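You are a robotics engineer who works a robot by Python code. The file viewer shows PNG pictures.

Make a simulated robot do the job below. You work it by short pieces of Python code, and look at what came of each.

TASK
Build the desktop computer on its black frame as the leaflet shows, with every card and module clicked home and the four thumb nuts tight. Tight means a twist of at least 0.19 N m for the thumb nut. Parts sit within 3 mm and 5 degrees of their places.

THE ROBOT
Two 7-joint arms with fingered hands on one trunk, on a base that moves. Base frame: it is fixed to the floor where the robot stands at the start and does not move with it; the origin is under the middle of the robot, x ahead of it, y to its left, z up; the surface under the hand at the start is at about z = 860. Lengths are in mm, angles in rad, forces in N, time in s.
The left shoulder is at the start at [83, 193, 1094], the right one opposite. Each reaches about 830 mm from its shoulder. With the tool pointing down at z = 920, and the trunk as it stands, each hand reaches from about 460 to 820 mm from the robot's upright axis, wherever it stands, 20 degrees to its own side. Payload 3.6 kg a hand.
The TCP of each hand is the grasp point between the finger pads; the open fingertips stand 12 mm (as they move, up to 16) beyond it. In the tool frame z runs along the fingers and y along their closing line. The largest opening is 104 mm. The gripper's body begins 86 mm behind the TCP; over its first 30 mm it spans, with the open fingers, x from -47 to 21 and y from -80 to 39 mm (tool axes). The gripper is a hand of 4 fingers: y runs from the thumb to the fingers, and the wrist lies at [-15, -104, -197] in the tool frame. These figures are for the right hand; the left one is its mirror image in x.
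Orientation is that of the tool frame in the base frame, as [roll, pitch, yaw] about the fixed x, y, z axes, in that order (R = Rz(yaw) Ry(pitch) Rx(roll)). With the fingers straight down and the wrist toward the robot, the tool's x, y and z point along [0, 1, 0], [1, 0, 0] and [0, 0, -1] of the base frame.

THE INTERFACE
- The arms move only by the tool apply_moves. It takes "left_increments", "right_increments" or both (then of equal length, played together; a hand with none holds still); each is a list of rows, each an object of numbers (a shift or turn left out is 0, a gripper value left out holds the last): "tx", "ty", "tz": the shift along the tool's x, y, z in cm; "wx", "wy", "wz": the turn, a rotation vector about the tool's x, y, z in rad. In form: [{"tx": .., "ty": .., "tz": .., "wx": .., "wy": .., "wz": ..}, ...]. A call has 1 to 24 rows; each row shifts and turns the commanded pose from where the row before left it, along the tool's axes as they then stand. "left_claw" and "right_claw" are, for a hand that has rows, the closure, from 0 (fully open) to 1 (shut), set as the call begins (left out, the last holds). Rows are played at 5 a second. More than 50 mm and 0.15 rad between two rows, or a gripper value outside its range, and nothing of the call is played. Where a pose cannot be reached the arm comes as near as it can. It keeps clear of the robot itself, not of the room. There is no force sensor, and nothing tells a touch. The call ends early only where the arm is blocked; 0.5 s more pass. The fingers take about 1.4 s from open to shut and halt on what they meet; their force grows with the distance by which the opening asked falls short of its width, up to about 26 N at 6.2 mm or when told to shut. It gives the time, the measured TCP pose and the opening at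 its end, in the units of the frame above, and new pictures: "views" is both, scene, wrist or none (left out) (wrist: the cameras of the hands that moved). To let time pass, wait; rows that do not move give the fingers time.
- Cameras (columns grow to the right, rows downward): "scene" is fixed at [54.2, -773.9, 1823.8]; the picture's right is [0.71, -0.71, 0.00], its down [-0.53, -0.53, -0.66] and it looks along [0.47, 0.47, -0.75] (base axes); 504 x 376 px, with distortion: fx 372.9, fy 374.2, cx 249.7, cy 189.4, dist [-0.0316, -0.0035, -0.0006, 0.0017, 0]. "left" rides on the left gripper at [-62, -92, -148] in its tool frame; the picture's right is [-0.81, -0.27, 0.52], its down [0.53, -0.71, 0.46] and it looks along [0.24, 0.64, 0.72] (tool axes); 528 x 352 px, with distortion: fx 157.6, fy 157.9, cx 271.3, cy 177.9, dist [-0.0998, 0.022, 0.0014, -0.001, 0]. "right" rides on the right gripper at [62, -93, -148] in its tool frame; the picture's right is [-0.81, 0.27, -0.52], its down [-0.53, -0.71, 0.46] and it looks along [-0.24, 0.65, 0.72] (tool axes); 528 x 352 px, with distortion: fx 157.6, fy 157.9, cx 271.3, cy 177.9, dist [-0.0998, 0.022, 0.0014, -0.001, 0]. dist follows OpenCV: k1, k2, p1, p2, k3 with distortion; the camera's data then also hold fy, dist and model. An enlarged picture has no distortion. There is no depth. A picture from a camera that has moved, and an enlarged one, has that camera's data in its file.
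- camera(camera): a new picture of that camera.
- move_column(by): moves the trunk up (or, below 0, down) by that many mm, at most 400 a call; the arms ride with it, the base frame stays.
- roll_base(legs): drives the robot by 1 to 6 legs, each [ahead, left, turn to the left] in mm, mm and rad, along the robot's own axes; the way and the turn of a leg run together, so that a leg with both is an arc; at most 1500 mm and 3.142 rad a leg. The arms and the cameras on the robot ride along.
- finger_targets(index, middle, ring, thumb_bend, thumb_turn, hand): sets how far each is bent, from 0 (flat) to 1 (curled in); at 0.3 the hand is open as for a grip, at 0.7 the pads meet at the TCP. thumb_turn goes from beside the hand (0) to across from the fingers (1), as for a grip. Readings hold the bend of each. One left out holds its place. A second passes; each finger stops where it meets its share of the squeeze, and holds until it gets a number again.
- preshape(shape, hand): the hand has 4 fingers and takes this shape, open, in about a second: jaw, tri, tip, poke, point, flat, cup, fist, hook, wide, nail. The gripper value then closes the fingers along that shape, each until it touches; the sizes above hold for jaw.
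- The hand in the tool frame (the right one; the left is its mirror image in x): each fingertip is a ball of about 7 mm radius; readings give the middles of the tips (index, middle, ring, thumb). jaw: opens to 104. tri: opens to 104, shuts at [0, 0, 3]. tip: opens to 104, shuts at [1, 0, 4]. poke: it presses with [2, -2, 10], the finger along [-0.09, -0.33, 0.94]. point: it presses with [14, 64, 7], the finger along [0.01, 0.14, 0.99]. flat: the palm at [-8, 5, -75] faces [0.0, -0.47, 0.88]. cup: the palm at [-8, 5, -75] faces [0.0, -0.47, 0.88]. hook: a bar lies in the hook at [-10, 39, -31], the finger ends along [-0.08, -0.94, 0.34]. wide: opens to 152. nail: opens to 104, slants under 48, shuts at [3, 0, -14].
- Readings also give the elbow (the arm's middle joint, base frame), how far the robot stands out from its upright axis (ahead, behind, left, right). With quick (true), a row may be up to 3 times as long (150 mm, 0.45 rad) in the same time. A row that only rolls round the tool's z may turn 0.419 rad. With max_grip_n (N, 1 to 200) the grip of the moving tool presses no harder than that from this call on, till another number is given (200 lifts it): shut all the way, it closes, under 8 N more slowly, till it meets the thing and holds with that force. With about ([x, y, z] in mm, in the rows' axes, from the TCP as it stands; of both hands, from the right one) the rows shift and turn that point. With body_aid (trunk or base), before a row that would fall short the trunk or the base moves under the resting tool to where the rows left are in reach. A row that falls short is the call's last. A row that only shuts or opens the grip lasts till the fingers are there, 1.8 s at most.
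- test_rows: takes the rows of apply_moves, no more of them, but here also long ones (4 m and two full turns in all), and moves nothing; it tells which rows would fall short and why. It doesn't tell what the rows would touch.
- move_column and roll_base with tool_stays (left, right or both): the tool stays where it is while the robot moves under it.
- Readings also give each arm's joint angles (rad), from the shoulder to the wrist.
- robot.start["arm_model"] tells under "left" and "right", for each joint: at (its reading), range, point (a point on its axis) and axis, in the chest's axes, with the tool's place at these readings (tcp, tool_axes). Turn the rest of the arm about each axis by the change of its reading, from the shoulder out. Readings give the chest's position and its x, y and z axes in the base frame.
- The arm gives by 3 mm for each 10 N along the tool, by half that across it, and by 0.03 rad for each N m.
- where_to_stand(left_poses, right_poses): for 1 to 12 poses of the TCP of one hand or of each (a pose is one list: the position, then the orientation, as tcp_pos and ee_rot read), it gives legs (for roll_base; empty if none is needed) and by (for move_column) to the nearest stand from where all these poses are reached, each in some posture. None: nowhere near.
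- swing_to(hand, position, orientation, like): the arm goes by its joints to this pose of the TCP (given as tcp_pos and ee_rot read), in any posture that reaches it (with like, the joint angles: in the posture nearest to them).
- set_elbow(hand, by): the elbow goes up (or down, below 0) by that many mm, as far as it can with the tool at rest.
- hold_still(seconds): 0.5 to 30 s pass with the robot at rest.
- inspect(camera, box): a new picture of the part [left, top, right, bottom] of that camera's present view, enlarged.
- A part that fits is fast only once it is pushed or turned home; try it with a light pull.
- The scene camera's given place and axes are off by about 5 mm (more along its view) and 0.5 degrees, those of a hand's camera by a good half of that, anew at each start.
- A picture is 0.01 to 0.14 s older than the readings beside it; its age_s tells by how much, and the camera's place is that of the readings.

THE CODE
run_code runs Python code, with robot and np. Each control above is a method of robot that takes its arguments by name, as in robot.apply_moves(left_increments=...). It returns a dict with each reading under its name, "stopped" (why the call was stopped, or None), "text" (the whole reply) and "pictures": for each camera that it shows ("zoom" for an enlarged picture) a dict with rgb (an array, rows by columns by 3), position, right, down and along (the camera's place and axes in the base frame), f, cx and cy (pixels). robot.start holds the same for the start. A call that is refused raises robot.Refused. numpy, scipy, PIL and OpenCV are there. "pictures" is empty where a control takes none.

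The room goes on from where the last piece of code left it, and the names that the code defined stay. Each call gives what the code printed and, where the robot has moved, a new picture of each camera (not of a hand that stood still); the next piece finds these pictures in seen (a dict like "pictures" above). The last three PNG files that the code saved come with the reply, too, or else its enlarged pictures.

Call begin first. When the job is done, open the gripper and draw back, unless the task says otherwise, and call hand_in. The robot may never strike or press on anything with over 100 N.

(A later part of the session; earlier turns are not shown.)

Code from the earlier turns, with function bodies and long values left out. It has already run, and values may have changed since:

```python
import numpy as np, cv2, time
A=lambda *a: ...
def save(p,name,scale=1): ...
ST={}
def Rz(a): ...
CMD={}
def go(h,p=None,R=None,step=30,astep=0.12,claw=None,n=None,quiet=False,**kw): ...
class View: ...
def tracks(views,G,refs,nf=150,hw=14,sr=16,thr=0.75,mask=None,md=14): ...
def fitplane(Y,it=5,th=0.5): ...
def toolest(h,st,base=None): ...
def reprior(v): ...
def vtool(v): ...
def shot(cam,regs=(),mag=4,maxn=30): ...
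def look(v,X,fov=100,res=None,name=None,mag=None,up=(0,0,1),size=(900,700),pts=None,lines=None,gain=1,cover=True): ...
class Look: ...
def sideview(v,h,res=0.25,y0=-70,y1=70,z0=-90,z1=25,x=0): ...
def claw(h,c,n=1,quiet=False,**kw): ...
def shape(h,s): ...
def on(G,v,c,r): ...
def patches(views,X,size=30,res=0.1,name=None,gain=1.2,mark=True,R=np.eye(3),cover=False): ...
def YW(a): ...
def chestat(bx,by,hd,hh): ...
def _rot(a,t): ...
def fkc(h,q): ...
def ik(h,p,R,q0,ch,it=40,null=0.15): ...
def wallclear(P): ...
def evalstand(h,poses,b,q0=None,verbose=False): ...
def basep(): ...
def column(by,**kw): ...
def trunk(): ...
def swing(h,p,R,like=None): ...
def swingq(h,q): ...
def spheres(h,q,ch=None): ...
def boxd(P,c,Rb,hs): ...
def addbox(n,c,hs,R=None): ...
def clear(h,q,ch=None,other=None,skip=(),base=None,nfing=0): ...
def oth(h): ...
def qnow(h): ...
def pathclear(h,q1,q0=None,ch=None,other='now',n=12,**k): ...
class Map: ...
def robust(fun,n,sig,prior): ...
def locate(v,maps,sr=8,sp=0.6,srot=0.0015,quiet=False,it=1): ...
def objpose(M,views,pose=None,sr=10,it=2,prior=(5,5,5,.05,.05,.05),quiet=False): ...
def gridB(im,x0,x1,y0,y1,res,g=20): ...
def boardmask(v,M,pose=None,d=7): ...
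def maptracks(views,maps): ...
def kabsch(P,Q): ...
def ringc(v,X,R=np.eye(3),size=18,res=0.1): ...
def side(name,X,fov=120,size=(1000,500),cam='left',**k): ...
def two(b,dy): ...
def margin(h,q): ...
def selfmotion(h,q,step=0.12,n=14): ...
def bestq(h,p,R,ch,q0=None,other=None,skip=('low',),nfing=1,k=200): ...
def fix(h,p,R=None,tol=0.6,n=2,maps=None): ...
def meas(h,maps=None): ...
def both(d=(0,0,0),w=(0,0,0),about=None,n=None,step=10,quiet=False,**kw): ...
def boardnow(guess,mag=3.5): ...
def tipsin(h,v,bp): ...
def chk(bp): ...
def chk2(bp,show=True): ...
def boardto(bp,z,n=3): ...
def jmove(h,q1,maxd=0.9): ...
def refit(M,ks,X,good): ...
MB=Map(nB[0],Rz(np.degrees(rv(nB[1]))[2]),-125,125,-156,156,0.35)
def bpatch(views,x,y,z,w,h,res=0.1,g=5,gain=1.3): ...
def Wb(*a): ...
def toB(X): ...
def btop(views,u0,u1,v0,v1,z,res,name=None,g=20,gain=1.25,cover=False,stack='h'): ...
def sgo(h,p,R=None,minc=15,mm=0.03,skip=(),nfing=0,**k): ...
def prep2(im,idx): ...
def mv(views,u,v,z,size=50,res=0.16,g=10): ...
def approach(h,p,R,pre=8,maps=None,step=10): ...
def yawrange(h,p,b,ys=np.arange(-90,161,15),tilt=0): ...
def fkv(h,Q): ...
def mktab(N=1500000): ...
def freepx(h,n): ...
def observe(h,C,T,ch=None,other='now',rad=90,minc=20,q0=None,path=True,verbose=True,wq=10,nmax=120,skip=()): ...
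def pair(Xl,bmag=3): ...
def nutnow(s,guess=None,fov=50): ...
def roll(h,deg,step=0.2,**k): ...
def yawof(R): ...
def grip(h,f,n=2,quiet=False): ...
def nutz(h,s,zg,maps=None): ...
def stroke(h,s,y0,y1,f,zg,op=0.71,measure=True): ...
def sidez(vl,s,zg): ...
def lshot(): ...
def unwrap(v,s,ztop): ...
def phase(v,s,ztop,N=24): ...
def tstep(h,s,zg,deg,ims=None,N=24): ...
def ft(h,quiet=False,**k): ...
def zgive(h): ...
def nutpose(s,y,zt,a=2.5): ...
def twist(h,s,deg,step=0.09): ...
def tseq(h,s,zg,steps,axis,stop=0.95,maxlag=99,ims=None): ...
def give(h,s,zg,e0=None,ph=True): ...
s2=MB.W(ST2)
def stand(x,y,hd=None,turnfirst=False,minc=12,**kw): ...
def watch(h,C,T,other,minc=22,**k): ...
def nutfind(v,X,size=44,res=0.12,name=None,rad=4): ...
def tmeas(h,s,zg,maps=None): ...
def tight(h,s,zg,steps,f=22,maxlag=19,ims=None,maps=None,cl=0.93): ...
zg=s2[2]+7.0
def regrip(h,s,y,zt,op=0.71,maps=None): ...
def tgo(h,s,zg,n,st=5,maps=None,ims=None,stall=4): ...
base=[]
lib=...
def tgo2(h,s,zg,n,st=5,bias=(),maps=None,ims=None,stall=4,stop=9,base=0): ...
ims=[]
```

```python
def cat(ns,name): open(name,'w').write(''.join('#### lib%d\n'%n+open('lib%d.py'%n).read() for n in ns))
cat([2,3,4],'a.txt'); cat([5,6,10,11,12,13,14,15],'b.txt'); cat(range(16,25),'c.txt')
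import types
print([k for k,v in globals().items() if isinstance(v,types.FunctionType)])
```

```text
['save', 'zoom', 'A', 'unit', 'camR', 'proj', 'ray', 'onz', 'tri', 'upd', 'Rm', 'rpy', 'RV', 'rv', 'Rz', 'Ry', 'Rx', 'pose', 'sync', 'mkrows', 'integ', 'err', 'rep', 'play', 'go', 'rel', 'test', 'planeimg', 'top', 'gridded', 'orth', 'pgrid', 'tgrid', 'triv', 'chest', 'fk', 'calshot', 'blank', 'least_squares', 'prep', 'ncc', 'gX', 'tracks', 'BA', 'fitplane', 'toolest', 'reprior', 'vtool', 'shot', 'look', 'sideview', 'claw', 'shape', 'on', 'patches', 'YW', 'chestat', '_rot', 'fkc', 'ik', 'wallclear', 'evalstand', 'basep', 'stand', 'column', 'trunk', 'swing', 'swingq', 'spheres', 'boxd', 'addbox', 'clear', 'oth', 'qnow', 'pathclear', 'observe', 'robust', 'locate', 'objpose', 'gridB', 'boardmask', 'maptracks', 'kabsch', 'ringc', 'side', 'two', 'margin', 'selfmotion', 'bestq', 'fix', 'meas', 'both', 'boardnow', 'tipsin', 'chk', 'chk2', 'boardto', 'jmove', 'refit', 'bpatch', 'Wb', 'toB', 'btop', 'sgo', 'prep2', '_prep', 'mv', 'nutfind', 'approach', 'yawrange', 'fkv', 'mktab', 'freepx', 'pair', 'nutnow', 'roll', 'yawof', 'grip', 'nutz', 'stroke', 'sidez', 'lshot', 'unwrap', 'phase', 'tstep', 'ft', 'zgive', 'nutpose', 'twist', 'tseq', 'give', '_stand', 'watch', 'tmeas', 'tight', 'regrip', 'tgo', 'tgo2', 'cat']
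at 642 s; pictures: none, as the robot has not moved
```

View /workdir/runs/start0/a.txt

```text
     1	#### lib2
     2	
     3	ST={}
     4	def upd(r):
     5	    for k,v in r.items():
     6	        if k not in('pictures','text'): ST[k]=v
     7	    return r
     8	def Rm(rpy): return Rot.from_euler('xyz',rpy).as_matrix()
     9	def rpy(R): return Rot.from_matrix(R).as_euler('xyz')
    10	def RV(v): return Rot.from_rotvec(A(v)).as_matrix()
    11	def rv(R): return Rot.from_matrix(R).as_rotvec()
    12	def Rz(a): return RV([0,0,np.radians(a)])
    13	def Ry(a): return RV([0,np.radians(a),0])
    14	def Rx(a): return RV([np.radians(a),0,0])
    15	R0=np.array([[0,1,0],[1,0,0],[0,0,-1.]])
    16	def pose(h): return A(ST[h+'_tcp_pos']),Rm(ST[h+'_ee_rot'])
    17	CMD={}
    18	def sync(h=None):
    19	    for k in ([h] if h else ['left','right']): CMD[k]=pose(k)
    20	def mkrows(p0,Ra,p1,Rb,step=30,astep=0.12,n=None):
    21	    w=rv(Ra.T@Rb); d=p1-p0
    22	    if n is None: n=max(1,int(np.ceil(max(np.linalg.norm(d)/step,np.linalg.norm(w)/astep)-1e-6)))
    23	    rows=[]; R=Ra
    24	    for i in range(n):
    25	        t=R.T@d/n/10; ww=w/n
    26	        rows.append(dict(tx=float(t[0]),ty=float(t[1]),tz=float(t[2]),wx=float(ww[0]),wy=float(ww[1]),wz=float(ww[2])))
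    27	        R=R@RV(ww)
    28	    return rows
    29	def integ(p,R,rows):
    30	    for r in rows:
    31	        p=p+R@A(r.get('tx',0),r.get('ty',0),r.get('tz',0))*10; R=R@RV([r.get('wx',0),r.get('wy',0),r.get('wz',0)])
    32	    return p,R
    33	def err(h):
    34	    p,R=pose(h); return p-CMD[h][0], np.degrees(rv(R@CMD[h][1].T))
    35	def rep(h):
    36	    p,R=pose(h); e=err(h)
    37	    print(h[0],'t%.0f'%ST['clock'],'p',np.round(p,1),'err',np.round(e[0],1),np.round(e[1],1),'w',ST[h+'_width'],'q',np.round(ST[h+'_joint angles'],2), ('STOP '+str(ST['stopped'])) if ST.get('stopped') else '')
    38	def play(h,rows,claw=None,quiet=False,**kw):
    39	    for i in range(0,len(rows),24):
    40	        a={h+'_increments':rows[i:i+24]}
    41	        if claw is not None: a[h+'_claw']=claw
    42	        r=upd(robot.apply_moves(**a,**kw))
    43	        if r['stopped']:
    44	            print('STOPPED',r['stopped']); print(r['text'][:600]); sync(h); break
    45	        CMD[h]=integ(*CMD[h],rows[i:i+24])
    46	    if not quiet: rep(h)
    47	    return r
    48	def go(h,p=None,R=None,step=30,astep=0.12,claw=None,n=None,quiet=False,**kw):
    49	    p0,Ra=CMD[h]
    50	    p=p0 if p is None else A(p); R=Ra if R is None else R
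    51	    return play(h,mkrows(p0,Ra,p,R,step,astep,n),claw,quiet,**kw)
    52	def rel(h,d,**kw): return go(h,CMD[h][0]+A(d),**kw)
    53	def test(h,p,R=None):
    54	    p0,Ra=CMD[h]; R=Ra if R is None else R
    55	    rows=mkrows(p0,Ra,A(p),R,n=12)
    56	    r=robot.test_rows(**{h+'_increments':rows}); print(r['text']); return r
    57	CAMP={'left':A(-62,-92,-148),'right':A(62,-93,-148)}
    58	def planeimg(cam,O,U,V,W,H,res,name=None,mag=None,base=None,maxn=16):
    59	    """picture of the plane O+u*U+v*V (u 0..W right, v 0..H down), res mm per px, from a mosaic of enlargements"""
    60	    if base is None: base=robot.camera(camera=cam)['pictures'][cam]
    61	    O,U,V=A(O),A(U),A(V)
    62	    w,h=int(W/res),int(H/res)
    63	    u,v=np.meshgrid((np.arange(w)+.5)*res,(np.arange(h)+.5)*res)
    64	    X=O+u[...,None]*U+v[...,None]*V
    65	    uv=proj(base,X); Hh,Ww=base['rgb'].shape[:2]
    66	    c=(X-base['position'])@camR(base)
    67	    ok=(uv[...,0]>=0)&(uv[...,0]<Ww)&(uv[...,1]>=0)&(uv[...,1]<Hh)&(c[...,2]>0)&(np.hypot(c[...,0],c[...,1])<2.3*c[...,2])
    68	    out=np.zeros((h,w,3),np.uint8); done=~ok
    69	    if mag is None:
    70	        s=np.median(np.maximum(np.linalg.norm(np.diff(uv,axis=0),axis=-1)[:,:-1],np.linalg.norm(np.diff(uv,axis=1),axis=-1)[:-1])[ok[:-1,:-1]])
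    71	        mag=min(6,max(1.2,1/s))
    72	    bw,bh=Ww/mag*0.85,Hh/mag*0.85
    73	    lo=uv[ok].min(0); hi=uv[ok].max(0)
    74	    nx,ny=int(np.ceil((hi[0]-lo[0])/bw)),int(np.ceil((hi[1]-lo[1])/bh))
    75	    bw,bh=(hi[0]-lo[0])/nx,(hi[1]-lo[1])/ny; k=0
    76	    for j in range(ny):
    77	        for i in range(nx):
    78	            b=[lo[0]+i*bw,lo[1]+j*bh,lo[0]+(i+1)*bw,lo[1]+(j+1)*bh]
    79	            m=(~done)&(uv[...,0]>=b[0]-1)&(uv[...,0]<=b[2]+1)&(uv[...,1]>=b[1]-1)&(uv[...,1]<=b[3]+1)
    80	            if m.sum()<20: continue
    81	            l2=uv[m].min(0); h2=uv[m].max(0); cc=(l2+h2)/2; hw=np.maximum((h2-l2)/2+2,A(Ww,Hh)/14)
    82	            b=[max(0,cc[0]-hw[0]),max(0,cc[1]-hw[1]),min(Ww,cc[0]+hw[0]),min(Hh,cc[1]+hw[1])]
    83	            z=zoom(cam,b); k+=1
    84	            q=proj(z,X).astype(np.float32); zh,zw=z['rgb'].shape[:2]
    85	            mm=ok&(m|~done)&(q[...,0]>=0)&(q[...,0]<=zw-1)&(q[...,1]>=0)&(q[...,1]<=zh-1)
    86	            im=cv2.remap(np.ascontiguousarray(z['rgb']).astype(np.uint8),q[...,0],q[...,1],cv2.INTER_CUBIC)
    87	            out[mm]=im[mm]; done|=mm
    88	    if name: save(out,name)
    89	    return out
    90	def top(cam,x0,x1,y0,y1,z,res,name=None,grid=50,gain=1,**kw):
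    91	    """view from above on plane z: picture up = +x, left = +y"""
    92	    out=planeimg(cam,(x1,y1,z),(0,-1,0),(-1,0,0),y1-y0,x1-x0,res,**kw)
    93	    if name: save(gridded(out,x0,x1,y0,y1,res,grid,gain),name)
    94	    return out
    95	def gridded(out,x0,x1,y0,y1,res,grid,gain=1):
    96	    o=out if gain==1 else (255*(out/255.)**(1/gain)).astype(np.uint8)
    97	    im=Image.fromarray(o); d=ImageDraw.Draw(im)
    98	    if grid:
    99	        xs=np.arange(np.ceil(x0/grid)*grid,x1+.01,grid); ys=np.arange(np.ceil(y0/grid)*grid,y1+.01,grid)
   100	        for x in xs:
   101	            d.text((2,(x1-x)/res-11),'%d'%x,fill=(255,255,0))
   102	            for y in ys:
   103	                a,b=(y1-y)/res-.5,(x1-x)/res-.5; d.line([a-3,b,a+3,b],fill=(255,0,255)); d.line([a,b-3,a,b+3],fill=(255,0,255))
   104	        for y in ys: d.text(((y1-y)/res+2,2),'%d'%y,fill=(255,255,0))
   105	    return np.array(im)
   106	#### lib3
   107	
   108	import pickle
   109	CAL={k:(np.zeros(3),np.zeros(3)) for k in ['left','right','scene']}   # offset in camera axes: shift, rotvec
   110	def orth(R):
   111	    u,s,vt=np.linalg.svd(R); return u@vt
   112	class View:
   113	    def __init__(s,cam,base=None):
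   114	        s.cam=cam
   115	        if base is None:
   116	            r=robot.camera(camera=cam); base=r['pictures'][cam]
   117	        s.base=base; s.tiles=[]; s.p0=A(base['position']); s.R0=orth(camR(base)); s.st=dict(ST)
   118	        s.cmd=dict(CMD); s.fix=None
   119	    @property
   120	    def P(s):
   121	        if s.fix is not None: return s.fix
   122	        t,w=CAL[s.cam]; return s.p0+s.R0@t, s.R0@RV(w)
   123	    def nrm(s,X):
   124	        p,R=s.P; c=(np.asarray(X,float)-p)@R
   125	        return c[...,:2]/np.maximum(c[...,2:],1e-6)
   126	    def ray(s,n):
   127	        p,R=s.P; n=np.asarray(n,float); d=np.concatenate([n,np.ones_like(n[...,:1])],-1)@R.T
   128	        return d/np.linalg.norm(d,axis=-1,keepdims=True)
   129	    def bpx(s,n):
   130	        b=s.base; x,y=n[...,0],n[...,1]; k1,k2,p1,p2,k3=b['dist']; r2=x*x+y*y; g=1+k1*r2+k2*r2*r2
   131	        return np.stack([b['f']*(x*g+2*p1*x*y+p2*(r2+2*x*x))+b['cx'],b['fy']*(y*g+p1*(r2+2*y*y)+2*p2*x*y)+b['cy']],-1)
   132	    def covered(s,n,mag):
   133	        c=np.zeros(n.shape[:-1],bool)
   134	        for z in s.tiles:
   135	            if z['mag']<mag*0.99: continue
   136	            q=n*z['f']+A(z['cx'],z['cy']); h,w=z['rgb'].shape[:2]
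   137	            c|=(q[...,0]>=1)&(q[...,0]<=w-2)&(q[...,1]>=1)&(q[...,1]<=h-2)
   138	        return c
   139	    def cover(s,X,mag=6,maxn=30):
   140	        n=s.nrm(np.asarray(X,float).reshape(-1,3)); n=n[np.hypot(n[:,0],n[:,1])<2.4]
   141	        uv=s.bpx(n); H,W=s.base['rgb'].shape[:2]
   142	        ok=(uv[:,0]>1)&(uv[:,0]<W-2)&(uv[:,1]>1)&(uv[:,1]<H-2); n=n[ok]; uv=uv[ok]
   143	        if len(n)==0: return s
   144	        bw,bh=W/mag,H/mag; lo=uv.min(0); hi=uv.max(0)
   145	        nx,ny=max(1,int(np.ceil((hi[0]-lo[0])/bw/0.93))),max(1,int(np.ceil((hi[1]-lo[1])/bh/0.93)))
   146	        cw,ch=(hi[0]-lo[0])/nx,(hi[1]-lo[1])/ny; k=0
   147	        for j in range(ny):
   148	            for i in range(nx):
   149	                m=(uv[:,0]>=lo[0]+i*cw-.01)&(uv[:,0]<=lo[0]+(i+1)*cw+.01)&(uv[:,1]>=lo[1]+j*ch-.01)&(uv[:,1]<=lo[1]+(j+1)*ch+.01)&~s.covered(n,mag)
   150	                if m.sum()==0 or k>=maxn: continue
   151	                c=(uv[m].min(0)+uv[m].max(0))/2
   152	                c=np.clip(c,[bw/2,bh/2],[W-bw/2,H-bh/2])
   153	                z=dict(zoom(s.cam,[c[0]-bw/2,c[1]-bh/2,c[0]+bw/2,c[1]+bh/2])); z['mag']=mag; z['rgb']=np.ascontiguousarray(z['rgb']).astype(np.uint8)
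   154	                s.tiles.append(z); k+=1
   155	        return s
   156	    def samplen(s,n,usebase=True):
   157	        out=np.zeros(n.shape[:-1]+(3,),np.float32); best=np.full(n.shape[:-1],-1e9,np.float32); idx=np.full(n.shape[:-1],-2,np.int16)
   158	        if usebase:
   159	            q=s.bpx(n).astype(np.float32); H,W=s.base['rgb'].shape[:2]
   160	            m=(q[...,0]>=0)&(q[...,0]<=W-1)&(q[...,1]>=0)&(q[...,1]<=H-1)&(np.hypot(n[...,0],n[...,1])<2.6)
   161	            out[m]=cv2.remap(np.ascontiguousarray(s.base['rgb']).astype(np.uint8),q[...,0],q[...,1],cv2.INTER_CUBIC)[m]; idx[m]=-1
   162	        for k,z in enumerate(s.tiles):
   163	            q=(n*z['f']+A(z['cx'],z['cy'])).astype(np.float32); h,w=z['rgb'].shape[:2]
   164	            e=np.minimum(np.minimum(q[...,0],w-1-q[...,0]),np.minimum(q[...,1],h-1-q[...,1]))
   165	            sc=e+1000*z['mag']; m=(e>=0.5)&(sc>best)
   166	            if not m.any(): continue
   167	            im=cv2.remap(z['rgb'],q[...,0],q[...,1],cv2.INTER_CUBIC).astype(np.float32)
   168	            mm=(e>=.5)&(idx>=0)
   169	            if mm.sum()>200:
   170	                g=np.median(out[mm].mean(-1)+1)/np.median(im[mm].mean(-1)+1); im*=np.clip(g,0.7,1.4)
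   171	            out[m]=im[m]; best[m]=sc[m]; idx[m]=k
   172	        return np.clip(out,0,255),idx
   173	    def sample(s,X,**k): return s.samplen(s.nrm(X),**k)
   174	    def onz(s,n,z):
   175	        p,R=s.P; d=s.ray(n); return p+d*((z-p[2])/d[...,2])[...,None]
   176	def pgrid(O,U,V,W,H,res):
   177	    u,v=np.meshgrid((np.arange(int(round(W/res)))+.5)*res,(np.arange(int(round(H/res)))+.5)*res)
   178	    return A(O)+u[...,None]*A(U)+v[...,None]*A(V)
   179	def tgrid(x0,x1,y0,y1,z,res): return pgrid((x1,y1,z),(0,-1,0),(-1,0,0),y1-y0,x1-x0,res)
   180	def triv(*obs):
   181	    M=np.zeros((3,3)); b=np.zeros(3)
   182	    for v,n in obs:
   183	        d=v.ray(n); Pm=np.eye(3)-np.outer(d,d); M+=Pm; b+=Pm@v.P[0]
   184	    X=np.linalg.solve(M,b)
   185	    return X,np.round([np.linalg.norm(np.cross(v.ray(n),X-v.P[0])) for v,n in obs],2)
   186	AM=robot.start['arm_model']
   187	def chest(st=None):
   188	    st=st or ST; return A(st['chest position']),orth(A(st['chest axes']).T)
   189	def fk(h,q,ch=None):
   190	    m=AM[h]; c,C=ch or chest(); R=np.eye(3); t=np.zeros(3); pts=[]; axs=[]
   191	    for i in range(7):
   192	        p=R@A(m['point'][i])+t; a=R@unit(m['axis'][i]); pts.append(p); axs.append(a)
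   193	        Q=RV(a*(q[i]-m['at'][i])); R=Q@R; t=Q@(t-p)+p
   194	    return C@(R@A(m['tcp'])+t)+c, C@R@orth(A(m['tool_axes']).T), np.array(pts)@C.T+c, np.array(axs)@C.T
   195	#### lib4
   196	
   197	from scipy.optimize import least_squares
   198	from scipy import ndimage as ndi
   199	import scipy.sparse as sps
   200	def prep(im,idx,s1=0.8,s2=6):
   201	    g=np.log(im.mean(-1)+15).astype(np.float32); m=(idx>=0).astype(np.float32)
   202	    lo=cv2.GaussianBlur(g*m,(0,0),s2)/(cv2.GaussianBlur(m,(0,0),s2)+1e-4)
   203	    return cv2.GaussianBlur((g-lo)*m,(0,0),s1), idx>=0
   204	def ncc(a,b,mb,pts,hw=14,sr=16,thr=0.75,sh=(0,0)):
   205	    out={}
   206	    H,W=a.shape
   207	    for k,(x,y) in enumerate(pts):
   208	        x,y=int(x),int(y); X,Y=x+int(sh[0]),y+int(sh[1])
   209	        if min(x,y)<hw or x+hw>=W or y+hw>=H: continue
   210	        x0,y0=max(0,X-hw-sr),max(0,Y-hw-sr); Sx=b[y0:Y+hw+sr+1,x0:X+hw+sr+1]
   211	        if min(Sx.shape)<2*hw+5: continue
   212	        c=cv2.matchTemplate(Sx,a[y-hw:y+hw+1,x-hw:x+hw+1],cv2.TM_CCOEFF_NORMED)
   213	        j,i=np.unravel_index(np.argmax(c),c.shape)
   214	        if c[j,i]<thr or i==0 or j==0 or i==c.shape[1]-1 or j==c.shape[0]-1: continue
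   215	        if not mb[y0+j:y0+j+2*hw+1,x0+i:x0+i+2*hw+1].all(): continue
   216	        gx=(c[j,i+1]-c[j,i-1])/2; gy=(c[j+1,i]-c[j-1,i])/2
   217	        Hs=np.array([[c[j,i+1]-2*c[j,i]+c[j,i-1],(c[j+1,i+1]-c[j+1,i-1]-c[j-1,i+1]+c[j-1,i-1])/4],[0,c[j+1,i]-2*c[j,i]+c[j-1,i]]]); Hs[1,0]=Hs[0,1]
   218	        ev=np.linalg.eigvalsh(Hs)
   219	        if ev[1]>-0.002: continue
   220	        d=-np.linalg.solve(Hs,[gx,gy])
   221	        if np.abs(d).max()>1: continue
   222	        out[k]=(x0+i+hw+d[0],y0+j+hw+d[1],c[j,i])
   223	    return out
   224	def gX(G,x,y): return G[0,0]+(G[0,1]-G[0,0])*x+(G[1,0]-G[0,0])*y
   225	def tracks(views,G,refs,nf=150,hw=14,sr=16,thr=0.75,mask=None,md=14):
   226	    ims=[prep(*v.sample(G,usebase=False)) for v in views]; T=[]
   227	    for r in refs:
   228	        a,ma=ims[r]; m=ndi.binary_erosion(ma,iterations=hw+2)
   229	        if mask is not None: m&=mask
   230	        pts=cv2.goodFeaturesToTrack(a,nf,0.02,md,mask=m.astype(np.uint8),blockSize=9)
   231	        if pts is None: continue
   232	        pts=pts[:,0].astype(int); tr=[{r:views[r].nrm(gX(G,x,y))} for x,y in pts]
   233	        for i,v in enumerate(views):
   234	            if i==r: continue
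   235	            for k,(x,y,c) in ncc(a,*ims[i],pts,hw,sr,thr).items(): tr[k][i]=v.nrm(gX(G,x,y))
   236	        T+=[t for t in tr if len(t)>=2]
   237	    return T
   238	def BA(views,T,cams=('left','right'),sp=0.5,sr=0.0015,sn=0.0006,apply=True,iters=12,minv=2,hold=()):
   239	    T=[t for t in T if len(t)>=minv]
   240	    nv=len(views); nc=len(cams); X=np.array([triv(*[(views[i],n) for i,n in t.items()])[0] for t in T])
   241	    pi=np.array([k for k,t in enumerate(T) for i in t]); vi=np.array([i for t in T for i in t]); ob=np.array([n for t in T for n in t.values()])
   242	    ci=np.array([cams.index(v.cam) if v.cam in cams else -1 for v in views])
   243	    cal=np.array([np.r_[CAL[c][0],CAL[c][1]] for c in cams]).reshape(nc,6); dv=np.zeros((nv,6))
   244	    p0=np.array([v.p0 for v in views]); R0_=np.array([v.R0 for v in views])
   245	    fx=np.array([np.r_[CAL[v.cam][0],CAL[v.cam][1]] for v in views])
   246	    def poses(cal,dv):
   247	        c=np.array([cal[k] if k>=0 else fx[i] for i,k in enumerate(ci)])
   248	        P=p0+np.einsum('vij,vj->vi',R0_,c[:,:3])+dv[:,:3]
   249	        R=Rot.from_rotvec(dv[:,3:]).as_matrix()@R0_@Rot.from_rotvec(c[:,3:]).as_matrix()
   250	        for i in hold: P[i],R[i]=views[i].P
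   251	        return P,R
   252	    def res(cal,dv,X):
   253	        P,R=poses(cal,dv); c=np.einsum('oji,oj->oi',R[vi],X[pi]-P[vi]); return (c[:,:2]/c[:,2:]-ob)/sn/np.sqrt(1+(ob**2).sum(1))[:,None]
   254	    no=len(pi); npar=6*nc+6*nv+3*len(X)
   255	    pw=np.r_[np.tile([1/3]*3+[1/0.008]*3,nc),np.concatenate([[1/(sp if v.cam!='scene' else 0.01)]*3+[1/(sr if v.cam!='scene' else 1e-5)]*3 for v in views]),np.full(3*len(X),1e-3)]
   256	    from scipy.sparse.linalg import spsolve
   257	    for it in range(iters):
   258	        r=res(cal,dv,X); e=np.linalg.norm(r,axis=1); sc=max(1.5,30/(1+it*it)); w=1/np.sqrt(1+(e/sc)**2)
   259	        if it>5: w=w*(e<6)
   260	        rows=[];cols=[];vals=[]
   261	        for k in range(6):
   262	            h=1e-3 if k<3 else 1e-6
   263	            for which in (0,1):
   264	                if which==0 and nc==0: continue
   265	                c2=cal.copy(); d2=dv.copy(); (c2 if which==0 else d2)[:,k]+=h
   266	                J=(res(c2,d2,X)-r)/h*w[:,None]; col=6*np.maximum(ci[vi],0)+k if which==0 else 6*nc+6*vi+k
   267	                for a in (0,1): rows.append(2*np.arange(no)+a); cols.append(col); vals.append(J[:,a])
   268	        for k in range(3):
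   269	            X2=X.copy(); X2[:,k]+=1e-3; J=(res(cal,dv,X2)-r)/1e-3*w[:,None]
   270	            for a in (0,1): rows.append(2*np.arange(no)+a); cols.append(6*nc+6*nv+3*pi+k); vals.append(J[:,a])
   271	        J=sps.csr_matrix((np.concatenate(vals),(np.concatenate(rows),np.concatenate(cols))),shape=(2*no,npar))
   272	        x=np.r_[cal.ravel(),dv.ravel(),np.zeros(3*len(X))]
   273	        d=spsolve((J.T@J+sps.diags(pw**2)).tocsc(),-(J.T@(r*w[:,None]).ravel()+pw**2*x))
   274	        cal=cal+d[:6*nc].reshape(nc,6); dv=dv+d[6*nc:6*nc+6*nv].reshape(nv,6); X=X+d[6*nc+6*nv:].reshape(-1,3)
   275	    e=np.linalg.norm(res(cal,dv,X),axis=1); print('obs',no,'median err',np.median(e)*sn,'inl',(e<4).mean())
   276	    P,R=poses(cal,dv)
   277	    for k,c in enumerate(cams):
   278	        print(c,cal[k,:3],np.degrees(cal[k,3:]))
   279	        if apply: CAL[c]=(cal[k,:3].copy(),cal[k,3:].copy())
   280	    for i,v in enumerate(views):
   281	        print(i,v.cam,(vi==i).sum(),np.round(np.median(e[vi==i]),2) if (vi==i).any() else '-',dv[i,:3].round(2),np.degrees(dv[i,3:]).round(3))
   282	        if apply: v.fix=(P[i],R[i])
   283	    good=np.array([(e[pi==k]<3).all() for k in range(len(X))])
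   284	    return X,good,T
   285	
```

View /workdir/runs/start0/b.txt

```text
     1	#### lib5
     2	
     3	CAMP={'left':A(-61.6,-92.8,-148.2),'right':A(61.6,-92.8,-148.2)}
     4	def toolest(h,st,base=None):
     5	    ps=[A(st[h+'_tcp_pos'])]; Rs=[Rm(st[h+'_ee_rot'])]
     6	    f=fk(h,st[h+'_joint angles'],chest(st)); ps.append(f[0]-f[1]@FKB[h]); Rs.append(f[1])
     7	    if base is not None:
     8	        Rt=orth(camR(base))@CAMR[h].T; ps.append(A(base['position'])-Rt@CAMP[h]); Rs.append(Rt)
     9	    return np.mean(ps,0),Rot.from_matrix(Rs).mean().as_matrix()
    10	def reprior(v):
    11	    if v.cam=='scene': return v
    12	    p,R=toolest(v.cam,v.st,v.base); v.p0=p+R@CAMP[v.cam]; v.R0=R@CAMR[v.cam]; return v
    13	def vtool(v):
    14	    """tool pose implied by the view's camera pose"""
    15	    P,R=v.P; t,w=CAL[v.cam]; Rc=R@RV(w).T; Rt=Rc@CAMR[v.cam].T
    16	    return P-Rc@t-Rt@CAMP[v.cam],Rt
    17	def shot(cam,regs=(),mag=4,maxn=30):
    18	    v=reprior(View(cam))
    19	    for X in regs: v.cover(X,mag,maxn)
    20	    return v
    21	def look(v,X,fov=100,res=None,name=None,mag=None,up=(0,0,1),size=(900,700),pts=None,lines=None,gain=1,cover=True):
    22	    """upright virtual picture centred on point X, fov = width in mm at X"""
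    23	    P,R=v.P; X=A(X); z=unit(X-P); d=np.linalg.norm(X-P); x=np.cross(z,A(up))
    24	    if np.linalg.norm(x)<0.15: x=np.cross(z,A(1,0,0))
    25	    x=unit(x); y=np.cross(z,x); res=fov/size[0]
    26	    G=pgrid(X-x*res*size[0]/2-y*res*size[1]/2,x,y,res*size[0],res*size[1],res)
    27	    if cover:
    28	        if mag is None:
    29	            n=v.bpx(v.nrm(np.array([X,X+x*res,X+y*res]))); s=max(np.linalg.norm(n[1]-n[0]),np.linalg.norm(n[2]-n[0])); mag=float(np.clip(1/s,1.5,6))
    30	        v.cover(G[::20,::20],mag)
    31	    im=v.sample(G)[0]
    32	    if gain!=1: im=255*(im/255)**(1/gain)
    33	    L=Look(v,G,im.astype(np.uint8),X,x,y,z,d,res,size)
    34	    if name: L.save(name,pts,lines)
    35	    return L
    36	class Look:
    37	    def __init__(s,v,G,im,X,x,y,z,d,res,size):
    38	        s.v=v; s.im=im; s.res=res; s.size=size; P,R=v.P
    39	        s.Rl=R.T@np.stack([x,y,z],1); s.f=d/res
    40	    def n(s,u,w):
    41	        d=s.Rl@A((u+.5-s.size[0]/2)/s.f,(w+.5-s.size[1]/2)/s.f,1); return d[:2]/d[2]
    42	    def o(s,u,w): return (s.v,s.n(u,w))
    43	    def onz(s,u,w,z): return s.v.onz(s.n(u,w),z)
    44	    def px(s,X):
    45	        P,R=s.v.P; c=(np.asarray(X,float)-P)@R@s.Rl
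    46	        return c[...,:2]/c[...,2:]*s.f+A(s.size)/2-.5
    47	    def draw(s,pts=None,lines=None):
    48	        im=s.im.copy()
    49	        for i,l in enumerate(lines or []):
    50	            c=(255,0,255)
    51	            if isinstance(l,tuple): l,c=l
    52	            cv2.polylines(im,[np.round(s.px(np.asarray(l))*16).astype(np.int32)],False,c,1,cv2.LINE_AA,4)
    53	        for p in (pts if pts is not None else []):
    54	            q=s.px(p); a,b=int(round(q[0])),int(round(q[1])); cv2.drawMarker(im,(a,b),(255,0,255),cv2.MARKER_CROSS,9,1)
    55	        return im
    56	    def save(s,name,pts=None,lines=None): save(s.draw(pts,lines),name)
    57	#### lib6
    58	
    59	TH=-3.58
    60	RB=Rz(TH)
    61	def YW(a): return Rz(TH+a)@R0
    62	def chestat(bx,by,hd,hh):
    63	    xs=[-100,0,70,140,200]
    64	    cx=np.interp(hh,xs,[76,68.7,57.3,36.9,8]); cz=np.interp(hh,xs,[1005,1104.2,1171.2,1243.8,1304]); pit=np.interp(hh,xs,[37,33,28.7,21.3,9])
    65	    return A(bx,by,0)+Rz(hd)@A(cx,0,cz),Rz(hd)@Ry(pit)
    66	_AP={h:(A(AM[h]['point']),np.array([unit(a) for a in AM[h]['axis']]),A(AM[h]['at']),A(AM[h]['tcp']),orth(A(AM[h]['tool_axes']).T),A(AM[h]['range'])) for h in AM}
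    67	def _rot(a,t):
    68	    K=np.array([[0,-a[2],a[1]],[a[2],0,-a[0]],[-a[1],a[0],0]]); return np.eye(3)+np.sin(t)*K+(1-np.cos(t))*K@K
    69	def fkc(h,q):
    70	    P,Ax,at,tc,Rt,rg=_AP[h]; R=np.eye(3); t=np.zeros(3); pts=np.zeros((7,3)); axs=np.zeros((7,3))
    71	    for i in range(7):
    72	        p=R@P[i]+t; a=R@Ax[i]; pts[i]=p; axs[i]=a; Q=_rot(a,q[i]-at[i]); R=Q@R; t=Q@(t-p)+p
    73	    return R@tc+t,R@Rt,pts,axs
    74	def ik(h,p,R,q0,ch,it=40,null=0.15):
    75	    c,C=ch; p=C.T@(A(p)-c); R=C.T@R; q=A(q0).copy(); rg=_AP[h][5]
    76	    for k in range(it):
    77	        pp,Rr,pts,ax=fkc(h,q); E=R@Rr.T
    78	        e=np.r_[(p-pp)/300,rv(E)]
    79	        J=np.vstack([np.cross(ax,pp-pts).T/300,ax.T])
    80	        Ji=J.T@np.linalg.inv(J@J.T+1e-3*np.eye(6))
    81	        g=np.exp(-(q-rg[:,0])/0.25)-np.exp(-(rg[:,1]-q)/0.25)
    82	        dq=Ji@e+(np.eye(7)-Ji@J)@g*(null*3 if k<it-6 else 0)
    83	        dq*=min(1,0.4/(np.abs(dq).max()+1e-9)); q=np.clip(q+dq,rg[:,0],rg[:,1])
    84	    pp,Rr,pts,ax=fkc(h,q); e=np.linalg.norm(p-pp)+300*np.linalg.norm(rv(R@Rr.T))
    85	    m=np.minimum(q-rg[:,0],rg[:,1]-q); m[3]=min(rg[3,1]-q[3],q[3]-0.45)
    86	    return q,(m.min() if e<2 else -e/100),pts@C.T+c
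    87	QN={'left':A(2.0,0.7,-1.2,1.6,1.2,-1.3,1.0),'right':A(2.0,0.7,-1.2,1.6,-1.9,1.3,-2.0)}
    88	def wallclear(P): return 545-0.063*(P[...,0]-315)-P[...,1]
    89	def evalstand(h,poses,b,q0=None,verbose=False):
    90	    ch=chestat(*b); q=QN[h] if q0 is None else q0; ms=[]
    91	    for p,R in poses:
    92	        q,m,pts=ik(h,p,R,q,ch); ms.append(m)
    93	        if verbose: print('  m%.2f'%m,'q',q.round(2),'elbow',pts[3].round(),'wrist',pts[5].round(),'wall',(wallclear(pts[3:6])-80).min().round())
    94	    return min(ms)
    95	#### lib10
    96	
    97	def margin(h,q):
    98	    rg=_AP[h][5]; m=np.minimum(q-rg[:,0],rg[:,1]-q); m[3]=min(rg[3,1]-q[3],q[3]-0.45); return m.min()
    99	def selfmotion(h,q,step=0.12,n=14):
   100	    rg=_AP[h][5]; p0,Ra,_,_=fkc(h,q); out=[q]
   101	    for sg in (1,-1):
   102	        qq=q.copy(); prev=None
   103	        for i in range(n):
   104	            pp,Rr,pts,ax=fkc(h,qq); J=np.vstack([np.cross(ax,pp-pts).T/300,ax.T]); nv=np.linalg.svd(J)[2][-1]
   105	            nv=nv*(sg*np.sign(nv[2]+1e-9) if prev is None else np.sign(nv@prev)); prev=nv; qq=qq+nv*step
   106	            pp,Rr,pts,ax=fkc(h,qq); J=np.vstack([np.cross(ax,pp-pts).T/300,ax.T]); qq=qq+np.linalg.pinv(J)@np.r_[(p0-pp)/300,rv(Ra@Rr.T)]
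   107	            if (qq<rg[:,0]).any() or (qq>rg[:,1]).any(): break
   108	            out.append(qq.copy())
   109	    return out
   110	def bestq(h,p,R,ch,q0=None,other=None,skip=('low',),nfing=1,k=200):
   111	    q,m,_=ik(h,p,R,QN[h] if q0 is None else q0,ch,it=30)
   112	    if m<0: return m*k-100,q,m,(0,'')
   113	    c=[(min(margin(h,x)*k,cl[0]),x,margin(h,x),cl) for x in selfmotion(h,q) for cl in [clear(h,x,ch,other,skip=skip,nfing=nfing)]]
   114	    return max(c,key=lambda t:t[0])
   115	#### lib11
   116	
   117	def fix(h,p,R=None,tol=0.6,n=2,maps=None):
   118	    """trim the command so that the measured pose meets p,R"""
   119	    for i in range(n):
   120	        pm,Rr=meas(h,maps); d=A(p)-pm; w=rv(R@Rr.T) if R is not None else np.zeros(3)
   121	        if np.linalg.norm(d)<tol and np.linalg.norm(w)<0.004: break
   122	        go(h,CMD[h][0]+d,RV(w)@CMD[h][1],quiet=True)
   123	    pm,Rr=meas(h,maps); print('fix',h,(pm-A(p)).round(2),np.degrees(rv(Rr@R.T)).round(2) if R is not None else '','q',qnow(h).round(2)); return pm,Rr
   124	def meas(h,maps=None):
   125	    v=reprior(View(h))
   126	    if maps:
   127	        for M in maps: v.cover(M.pts(),3,maxn=8)
   128	        locate(v,maps,quiet=True)
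   129	    return vtool(v)
   130	#### lib12
   131	
   132	def both(d=(0,0,0),w=(0,0,0),about=None,n=None,step=10,quiet=False,**kw):
   133	    d=A(d); Q=RV(w); n=n or max(1,int(np.ceil(np.linalg.norm(d)/step))); rows={}
   134	    about=(CMD['left'][0]+CMD['right'][0])/2 if about is None else A(about)
   135	    for h in ('left','right'):
   136	        p,R=CMD[h]; rows[h]=mkrows(p,R,about+Q@(p-about)+d,Q@R,n=n)
   137	    for i in range(0,n,24):
   138	        r=upd(robot.apply_moves(left_increments=rows['left'][i:i+24],right_increments=rows['right'][i:i+24],**kw))
   139	        if r['stopped']: print('STOPPED',r['stopped']); sync(); break
   140	        for h in rows: CMD[h]=integ(*CMD[h],rows[h][i:i+24])
   141	    if not quiet: rep('left'); rep('right')
   142	    return r
   143	#### lib13
   144	
   145	def jmove(h,q1,maxd=0.9):
   146	    q0=qnow(h); n=max(1,int(np.ceil(np.abs(q1-q0).max()/maxd)))
   147	    for i in range(1,n+1):
   148	        q=q0+(q1-q0)*i/n
   149	        try: r=swingq(h,q)
   150	        except robot.Refused as e:
   151	            print('refused at leg',i,'of',n,e); return False
   152	        if r['stopped']: return False
   153	    return True
   154	#### lib14
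   155	
   156	def Wb(*a): return np.asarray(a[0] if len(a)==1 else a,float)@RB.T
   157	def toB(X): return np.asarray(X,float)@RB
   158	def btop(views,u0,u1,v0,v1,z,res,name=None,g=20,gain=1.25,cover=False,stack='h'):
   159	    out=[]; G=Wb(tgrid(u0,u1,v0,v1,z,res))
   160	    for v in views:
   161	        if cover: v.cover(G[::15,::15],cover)
   162	        out.append(gridded(v.sample(G)[0].astype(np.uint8),u0,u1,v0,v1,res,g,gain))
   163	    o=np.hstack(out) if stack=='h' else np.vstack(out)
   164	    if name: save(o,name)
   165	    return o
   166	def sgo(h,p,R=None,minc=15,mm=0.03,skip=(),nfing=0,**k):
   167	    """go, after a check of reach and clearance on the arm model"""
   168	    p0,Ra=CMD[h]; R=Ra if R is None else R; q=qnow(h); oS=spheres(oth(h),qnow(oth(h))); worst=(1e9,''); mg=9; w=rv(R@Ra.T)
   169	    for s in np.linspace(0,1,7)[1:]:
   170	        q,m,_=ik(h,p0+(A(p)-p0)*s,RV(w*s)@Ra,q,chest(),it=14,null=0.05); mg=min(mg,m); worst=min(worst,clear(h,q,None,oS,skip=skip,nfing=nfing))
   171	    if mg<mm or worst[0]<minc: raise RuntimeError('sgo: margin %.2f clear %.0f %s q %s'%(mg,worst[0],worst[1],q.round(2)))
   172	    r=go(h,p,R,**k)
   173	    if r['stopped']: raise RuntimeError('stopped')
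   174	    return r
   175	#### lib15
   176	
   177	def fkv(h,Q):
   178	    P,Ax,at,tc,Rt,rg=_AP[h]; N=len(Q); R=np.tile(np.eye(3,dtype=np.float32),(N,1,1)); t=np.zeros((N,3),np.float32)
   179	    for i in range(7):
   180	        Qi=Rot.from_rotvec((Q[:,i]-at[i])[:,None]*Ax[i]).as_matrix().astype(np.float32)
   181	        t=t+np.einsum('nij,nj->ni',R,(P[i]-Qi@P[i]).astype(np.float32)); R=R@Qi
   182	    return np.einsum('nij,j->ni',R,tc.astype(np.float32))+t,R@Rt.astype(np.float32)
   183	TAB={}
   184	def mktab(N=1500000):
   185	    rs=np.random.RandomState(1)
   186	    lo=A(-0.6,-0.25,-2.3,0.5,-1.6,-1.85,-1.6); hi=A(2.5,1.7,0.6,2.38,2.6,0.6,2.85)
   187	    for h in ('left','right'):
   188	        Q=(lo+(hi-lo)*rs.rand(N,7)).astype(np.float32); p,R=fkv(h,Q); TAB[h]=(Q,p+R@CAMP[h].astype(np.float32),R@CAMR[h].astype(np.float32))
   189	def freepx(h,n):
   190	    x=n[...,0]*(1 if h=='left' else -1); y=n[...,1]
   191	    return (((x>0.42)&(x<1.35)&(np.abs(y)<0.8))|((y<-0.5)&(y>-0.9)&(x>-0.4)&(x<1.0)))
   192	def observe(h,C,T,ch=None,other='now',rad=90,minc=20,q0=None,path=True,verbose=True,wq=10,nmax=120,skip=()):
   193	    c,Cm=ch_=ch or chest(); qs=qnow(h) if q0 is None else q0; Q,cp,cR=TAB[h]
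   194	    if isinstance(other,str): other=spheres(oth(h),qnow(oth(h)))
   195	    Cc=Cm.T@(A(C)-c); Tc=Cm.T@(A(T)-c); i=np.nonzero(((cp-Cc.astype(np.float32))**2).sum(1)<rad**2)[0]
   196	    d=np.einsum('nij,i->nj',cR[i],Tc-Cc); n=d[:,:2]/np.maximum(d[:,2:],1e-6); k=freepx(h,n)&(d[:,2]>0); i=i[k]; n=n[k]
   197	    od=np.argsort(np.linalg.norm(Q[i]-qs,axis=1))[:nmax]; out=[]
   198	    for j,nn in zip(i[od],n[od]):
   199	        R=Cm@cR[j].astype(float)@CAMR[h].T; R=orth(R); c0=Cm@cp[j]+c
   200	        for cc in (A(C),(A(C)+c0)/2,c0):
   201	            if not freepx(h,(lambda d:d[:2]/max(d[2],1e-6))((R@CAMR[h]).T@(A(T)-cc))): continue
   202	            p=cc-R@CAMP[h]; q,mg,_=ik(h,p,R,Q[j].astype(float),ch_,it=10,null=0.05)
   203	            if mg<0.12: continue
   204	            cl=clear(h,q,ch_,other,skip=skip)
   205	            if cl[0]<minc: continue
   206	            sc=np.linalg.norm(cc-C)+wq*np.linalg.norm(q-qs)+12*np.linalg.norm(nn)-0.4*min(cl[0],60)-25*min(mg,0.4)
   207	            out.append([sc,q,p,R,cc,cl,cl,mg]); break
   208	    out.sort(key=lambda t:t[0]); out=out[:10]
   209	    if path:
   210	        for o in out:
   211	            o[6]=pathclear(h,o[1],qs,ch_,other,skip=skip); o[0]+=1000*(o[6][0]<10)
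   212	        out.sort(key=lambda t:t[0])
   213	    if verbose:
   214	        print(len(i),'cands')
   215	        for o in out[:3]: print('sc%.0f'%o[0],'q',o[1].round(2),'tcp',o[2].round(),'z',o[3][:,2].round(2),'cam',o[4].round(),'clr %.0f %s path %.0f %s m%.2f'%(o[5]+o[6]+(o[7],)))
   216	    return out
   217	
```

View /workdir/runs/start0/c.txt

```text
     1	#### lib16
     2	
     3	def roll(h,deg,step=0.2,**k):
     4	    n=max(1,int(np.ceil(abs(np.radians(deg))/step))); return play(h,[{'wz':float(-np.radians(deg)/n)}]*n,quiet=True,**k)
     5	def yawof(R): return (np.degrees(np.arctan2(R[1,1],R[0,1]))-TH+180)%360-180
     6	def grip(h,f,n=2,quiet=False):
     7	    claw(h,1.0,max_grip_n=f,quiet=True); return claw(h,1.0,n=n,quiet=quiet)
     8	#### lib17
     9	
    10	def nutz(h,s,zg,maps=None):
    11	    v=shot(h)
    12	    for M in (maps or [MB]): v.cover(M.pts(),2.5,maxn=6)
    13	    locate(v,maps or [MB],quiet=True)
    14	    c,im=nutfind(v,A(s[0],s[1],zg)); P=v.P[0]; d=c-P; t=((s-P)[:2]@d[:2])/(d[:2]@d[:2]); X=P+t*d
    15	    return X[2],np.linalg.norm((X-s)[:2]),v,im
    16	def stroke(h,s,y0,y1,f,zg,op=0.71,measure=True):
    17	    grip(h,f,n=1,quiet=True); w=ST[h+'_width']; roll(h,y1-y0); out=None
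    18	    if measure:
    19	        z,e,v,im=nutz(h,s,zg); p,R=vtool(v); out=z
    20	        print('t%.0f'%ST['clock'],'top-tip %.2f'%(z-s[2]),'e%.2f'%e,'tool',(p-s).round(1),'yawerr %.2f'%(yawof(R)-yawof(CMD[h][1])),'w',w,ST[h+'_width'],A(ST[h+'_fingertips'])[[0,1,3]].round(0).tolist())
    21	    claw(h,op,quiet=True); roll(h,y0-y1,0.3)
    22	    return out
    23	#### lib18
    24	
    25	def unwrap(v,s,ztop):
    26	    a=np.radians(np.arange(0,360,0.5)); z=np.arange(-9.5,-1.5,0.15)
    27	    Gc=np.stack([s[0]+12*np.cos(a)[None]+0*z[:,None],s[1]+12*np.sin(a)[None]+0*z[:,None],ztop+z[::-1,None]+0*a[None]],-1)
    28	    v.cover(Gc[::10,::20],6); im=v.sample(Gc)[0]; d=v.P[0]-s; ac=np.arctan2(d[1],d[0])
    29	    vis=np.cos(a-ac)>0.55; gold=((im[...,0]>im[...,2]*1.6)).mean(0)>0.85
    30	    return im,a,vis&gold
    31	def phase(v,s,ztop,N=24):
    32	    im,a,m=unwrap(v,s,ztop); g=np.log(im.sum(-1)+10).mean(0); m=ndi.binary_erosion(m,iterations=3)
    33	    if m.sum()<30: return np.nan,0,im
    34	    mm=m.astype(float); lo=ndi.gaussian_filter1d(g*mm,10,mode='wrap')/(ndi.gaussian_filter1d(mm,10,mode='wrap')+1e-6)
    35	    w=ndi.gaussian_filter1d(mm,6,mode='wrap')*mm; f=((g-lo)**2*w); f=f-w*f.sum()/w.sum(); c=(f*np.exp(1j*N*a)).sum()
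    36	    return np.degrees(np.angle(c))/N, m.sum()/2, im
    37	def tstep(h,s,zg,deg,ims=None,N=24):
    38	    if deg: roll(h,deg,0.09)
    39	    z,e,v,_=nutz(h,s,zg); p,R=vtool(v); c=onaxis=v.onz(v.nrm(A(s[0],s[1],z)),z)
    40	    cc,_=nutfind(v,A(s[0],s[1],zg)); ph,wd,im=phase(v,cc,zg,N)
    41	    ye=yawof(R)-yawof(CMD[h][1]); t=A(ST[h+'_fingertips'])[[0,1,3]]
    42	    print('yaw %.0f'%yawof(CMD[h][1]),'yawerr %.2f'%ye,'phase %.1f (%.0f)'%(ph,wd),'top %.2f'%(z-s[2]),'tool',(p-s).round(1),'w',ST[h+'_width'],t.round(0).astype(int).tolist())
    43	    if ims is not None: ims.append(im)
    44	    return ye,ph
    45	#### lib19
    46	
    47	def twist(h,s,deg,step=0.09):
    48	    p,R=CMD[h]; n=max(1,int(np.ceil(abs(np.radians(deg))/step))); rows=[]
    49	    for i in range(n):
    50	        Q=Rz(deg/n); p2=s+Q@(p-s); rows+=mkrows(p,R,p2,Q@R,n=1); p,R=p2,Q@R
    51	    return play(h,rows,quiet=True)
    52	def tseq(h,s,zg,steps,axis,stop=0.95,maxlag=99,ims=None):
    53	    Y=[tstep(h,s,zg,0,ims)]; turned=0; tot=0
    54	    for d in steps:
    55	        twist(h,axis,d); Y.append(tstep(h,s,zg,0,ims)); tot-=d
    56	        dp=-((Y[-1][1]-Y[-2][1]-d*0.6+7.5)%15-7.5+d*0.6); turned+=dp; t=A(ST[h+'_fingertips'])
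    57	        print('    nut %.1f hand %.0f lag %.1f'%(turned,tot,tot-turned))
    58	        if np.isnan(dp) or t[3,2]<0 or tot-turned>maxlag or (len(Y)>3 and np.mean([y[0] for y in Y[-3:]])>stop): break
    59	    return Y
    60	#### lib20
    61	
    62	_stand=stand
    63	def stand(x,y,hd=None,turnfirst=False,minc=12,**kw):
    64	    b=basep(); hd2=b[2] if hd is None else hd; c,C=chest(); worst=(1e9,'')
    65	    P=[(b[0]+(x-b[0])*s,b[1]+(y-b[1])*s,hd2 if turnfirst else b[2]) for s in np.linspace(0,1,9)]+[((b[0],b[1]) if turnfirst else (x,y))+(b[2]+(hd2-b[2])*s,) for s in (0.33,0.66,1)]
    66	    for px,py,ph in P:
    67	        Q=Rz(ph-b[2]); ch=(A(px,py,0)+Q@(c-A(b[0],b[1],0)),Q@C)
    68	        for h in ('left','right'):
    69	            if kw.get('tool_stays') not in (h,'both'): worst=min(worst,clear(h,qnow(h),ch)+(h,))
    70	    if worst[0]<minc: raise RuntimeError('stand: clearance %.0f %s %s'%worst)
    71	    return _stand(x,y,hd,turnfirst,**kw)
    72	def watch(h,C,T,other,minc=22,**k):
    73	    o=observe(h,C,T,other=other,minc=minc,path=False,verbose=False,**k); oS=spheres(oth(h),qnow(oth(h)))
    74	    for c in o:
    75	        pc=pathclear(h,c[1],other=oS); now=clear(h,qnow(h),other=oS)[0]
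    76	        if pc[0]>min(12,now-2):
    77	            print('watch q',c[1].round(2),'cam',c[4].round(),'clr',c[5],pc); return jmove(h,c[1],0.7)
    78	    print('watch: none of',len(o),[ (c[1].round(1),pathclear(h,c[1],other=oS)) for c in o[:3]]); return False
    79	#### lib21
    80	
    81	def nutfind(v,X,size=44,res=0.12,name=None,rad=4):
    82	    v.cover(tgrid(X[0]-size/2,X[0]+size/2,X[1]-size/2,X[1]+size/2,X[2],4),6)
    83	    o,Gs=patches([v],X,size,res,mark=False,gain=1); o=o.astype(float); g=cv2.GaussianBlur(np.log(o[...,0]+8),(0,0),1.5)
    84	    yy,xx=np.mgrid[-40:41,-40:41]; rr=np.hypot(xx,yy)*res; k=((rr>2.8)&(rr<3.6))/((rr>2.8)&(rr<3.6)).sum()-((rr>1.4)&(rr<2.3))/((rr>1.4)&(rr<2.3)).sum()
    85	    sc=cv2.filter2D(g,-1,k); n=sc.shape[0]; y2,x2=np.mgrid[:n,:n]; s2_=np.where(np.hypot(y2-n/2,x2-n/2)*res<rad,sc,-9); r,c=np.unravel_index(np.argmax(s2_),sc.shape)
    86	    w=sc[r-4:r+5,c-4:c+5]-sc[r-4:r+5,c-4:c+5].min(); dr,dc=ndi.center_of_mass(w**3); r,c=r+dr-4,c+dc-4
    87	    im=np.ascontiguousarray((255*(o/255)**0.75).astype(np.uint8)); cv2.circle(im,(int(c*16),int(r*16)),int(12/res*16),(255,0,255),1,cv2.LINE_AA,4); cv2.circle(im,(int(c*16),int(r*16)),int(2.7/res*16),(255,0,255),1,cv2.LINE_AA,4)
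    88	    if name: save(im,name,1.5)
    89	    return gX(Gs,c,r),im
    90	#### lib22
    91	
    92	def tmeas(h,s,zg,maps=None):
    93	    v=shot(h,[M.pts() for M in (maps or [MB])],2.5,maxn=6); locate(v,maps or [MB],quiet=True); p,R=vtool(v)
    94	    cc,_=nutfind(v,A(s[0],s[1],zg),rad=1.5,size=30); ph,wd,im=phase(v,cc,zg)
    95	    return ph,yawof(R)-yawof(CMD[h][1]),R.T@(p-s),im,cc
    96	def tight(h,s,zg,steps,f=22,maxlag=19,ims=None,maps=None,cl=0.93):
    97	    claw(h,cl,max_grip_n=f,quiet=True); claw(h,cl,n=3,quiet=True)
    98	    ph,ye,d,im,cc=tmeas(h,s,zg,maps); turned=tot=0; rate=0.5; print('grip w',ST[h+'_width'],'tool',d.round(1),A(ST[h+'_fingertips'])[[0,1,3]].round(0).astype(int).tolist())
    99	    for k,st in enumerate(steps):
   100	        roll(h,-st,0.09); ph2,ye,d,im,cc=tmeas(h,s,zg,maps); tot+=st
   101	        ex=st*0.5 if st<10 else st-2; dp=(ph-ph2-ex+7.5)%15-7.5+ex; turned+=dp; ph=ph2; t=A(ST[h+'_fingertips'])
   102	        print(' yaw %.0f nut %.1f lag %.1f yawerr %.2f'%(yawof(CMD[h][1]),turned,tot-turned,ye),'tool',d[:2].round(1),'w',ST[h+'_width'],t[[0,1,3]].round(0).astype(int).tolist())
   103	        if ims is not None: ims.append(im)
   104	        if np.isnan(dp) or t[3,2]<0.3 or tot-turned>maxlag: break
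   105	    return turned,tot-turned
   106	#### lib23
   107	
   108	def tgo(h,s,zg,n,st=5,maps=None,ims=None,stall=4):
   109	    ph,ye,d,im,cc=tmeas(h,s,zg,maps); D=[]; Y=[]
   110	    for k in range(n):
   111	        roll(h,-st,0.09); ph2,ye,d,im,cc=tmeas(h,s,zg,maps); dp=(ph-ph2+2.5)%15-2.5; ph=ph2; D.append(dp); Y.append(ye); t=A(ST[h+'_fingertips'])
   112	        print(' yaw %.0f step %.1f nut %.1f lag %.1f yawerr %.2f'%(yawof(CMD[h][1]),dp,sum(D),st*len(D)-sum(D),ye),'tool',d[:2].round(1),'w',ST[h+'_width'],t[[0,1,3]].round(0).astype(int).tolist())
   113	        if ims is not None: ims.append(im)
   114	        if np.isnan(dp) or t[3,2]<0.2 or (len(D)>=stall and sum(D[-stall:])<st*stall*0.3): break
   115	    return D,Y
   116	#### lib24
   117	
   118	def tgo2(h,s,zg,n,st=5,bias=(),maps=None,ims=None,stall=4,stop=9,base=0):
   119	    ph,ye,d,im,cc=tmeas(h,s,zg,maps); D=[]; Y=[]; ax=CMD[h][0].copy()
   120	    for k in range(n):
   121	        p,R=CMD[h]; Q=Rz(-st); p2=ax+Q@(p-ax); R2=Q@R
   122	        if k<len(bias): p2=p2+R2@A(bias[k])
   123	        go(h,p2,R2,n=1,quiet=True)
   124	        ph2,ye,d,im,cc=tmeas(h,s,zg,maps); dp=(ph-ph2+2.5)%15-2.5; ph=ph2; D.append(dp); Y.append(ye-base); t=A(ST[h+'_fingertips'])
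   125	        print(' yaw %.0f step %.1f nut %.1f lag %.1f give %.2f'%(yawof(CMD[h][1]),dp,sum(D),st*len(D)-sum(D),ye-base),'tool',d[:2].round(1),'w',ST[h+'_width'],t[[0,1,3]].round(0).astype(int).tolist())
   126	        if ims is not None: ims.append(im)
   127	        if np.isnan(dp) or t[3,2]<0.2 or t[3,0]>4.5 or (len(D)>=stall+1 and sum(D[-stall:])<st*stall*0.25) or (len(Y)>3 and np.mean(Y[-4:])>stop): break
   128	    print('mean give of last 5: %.2f deg = %.2f N m'%(np.mean(Y[-5:]),np.radians(np.mean(Y[-5:]))/0.03))
   129	    return D,Y
   130	
```

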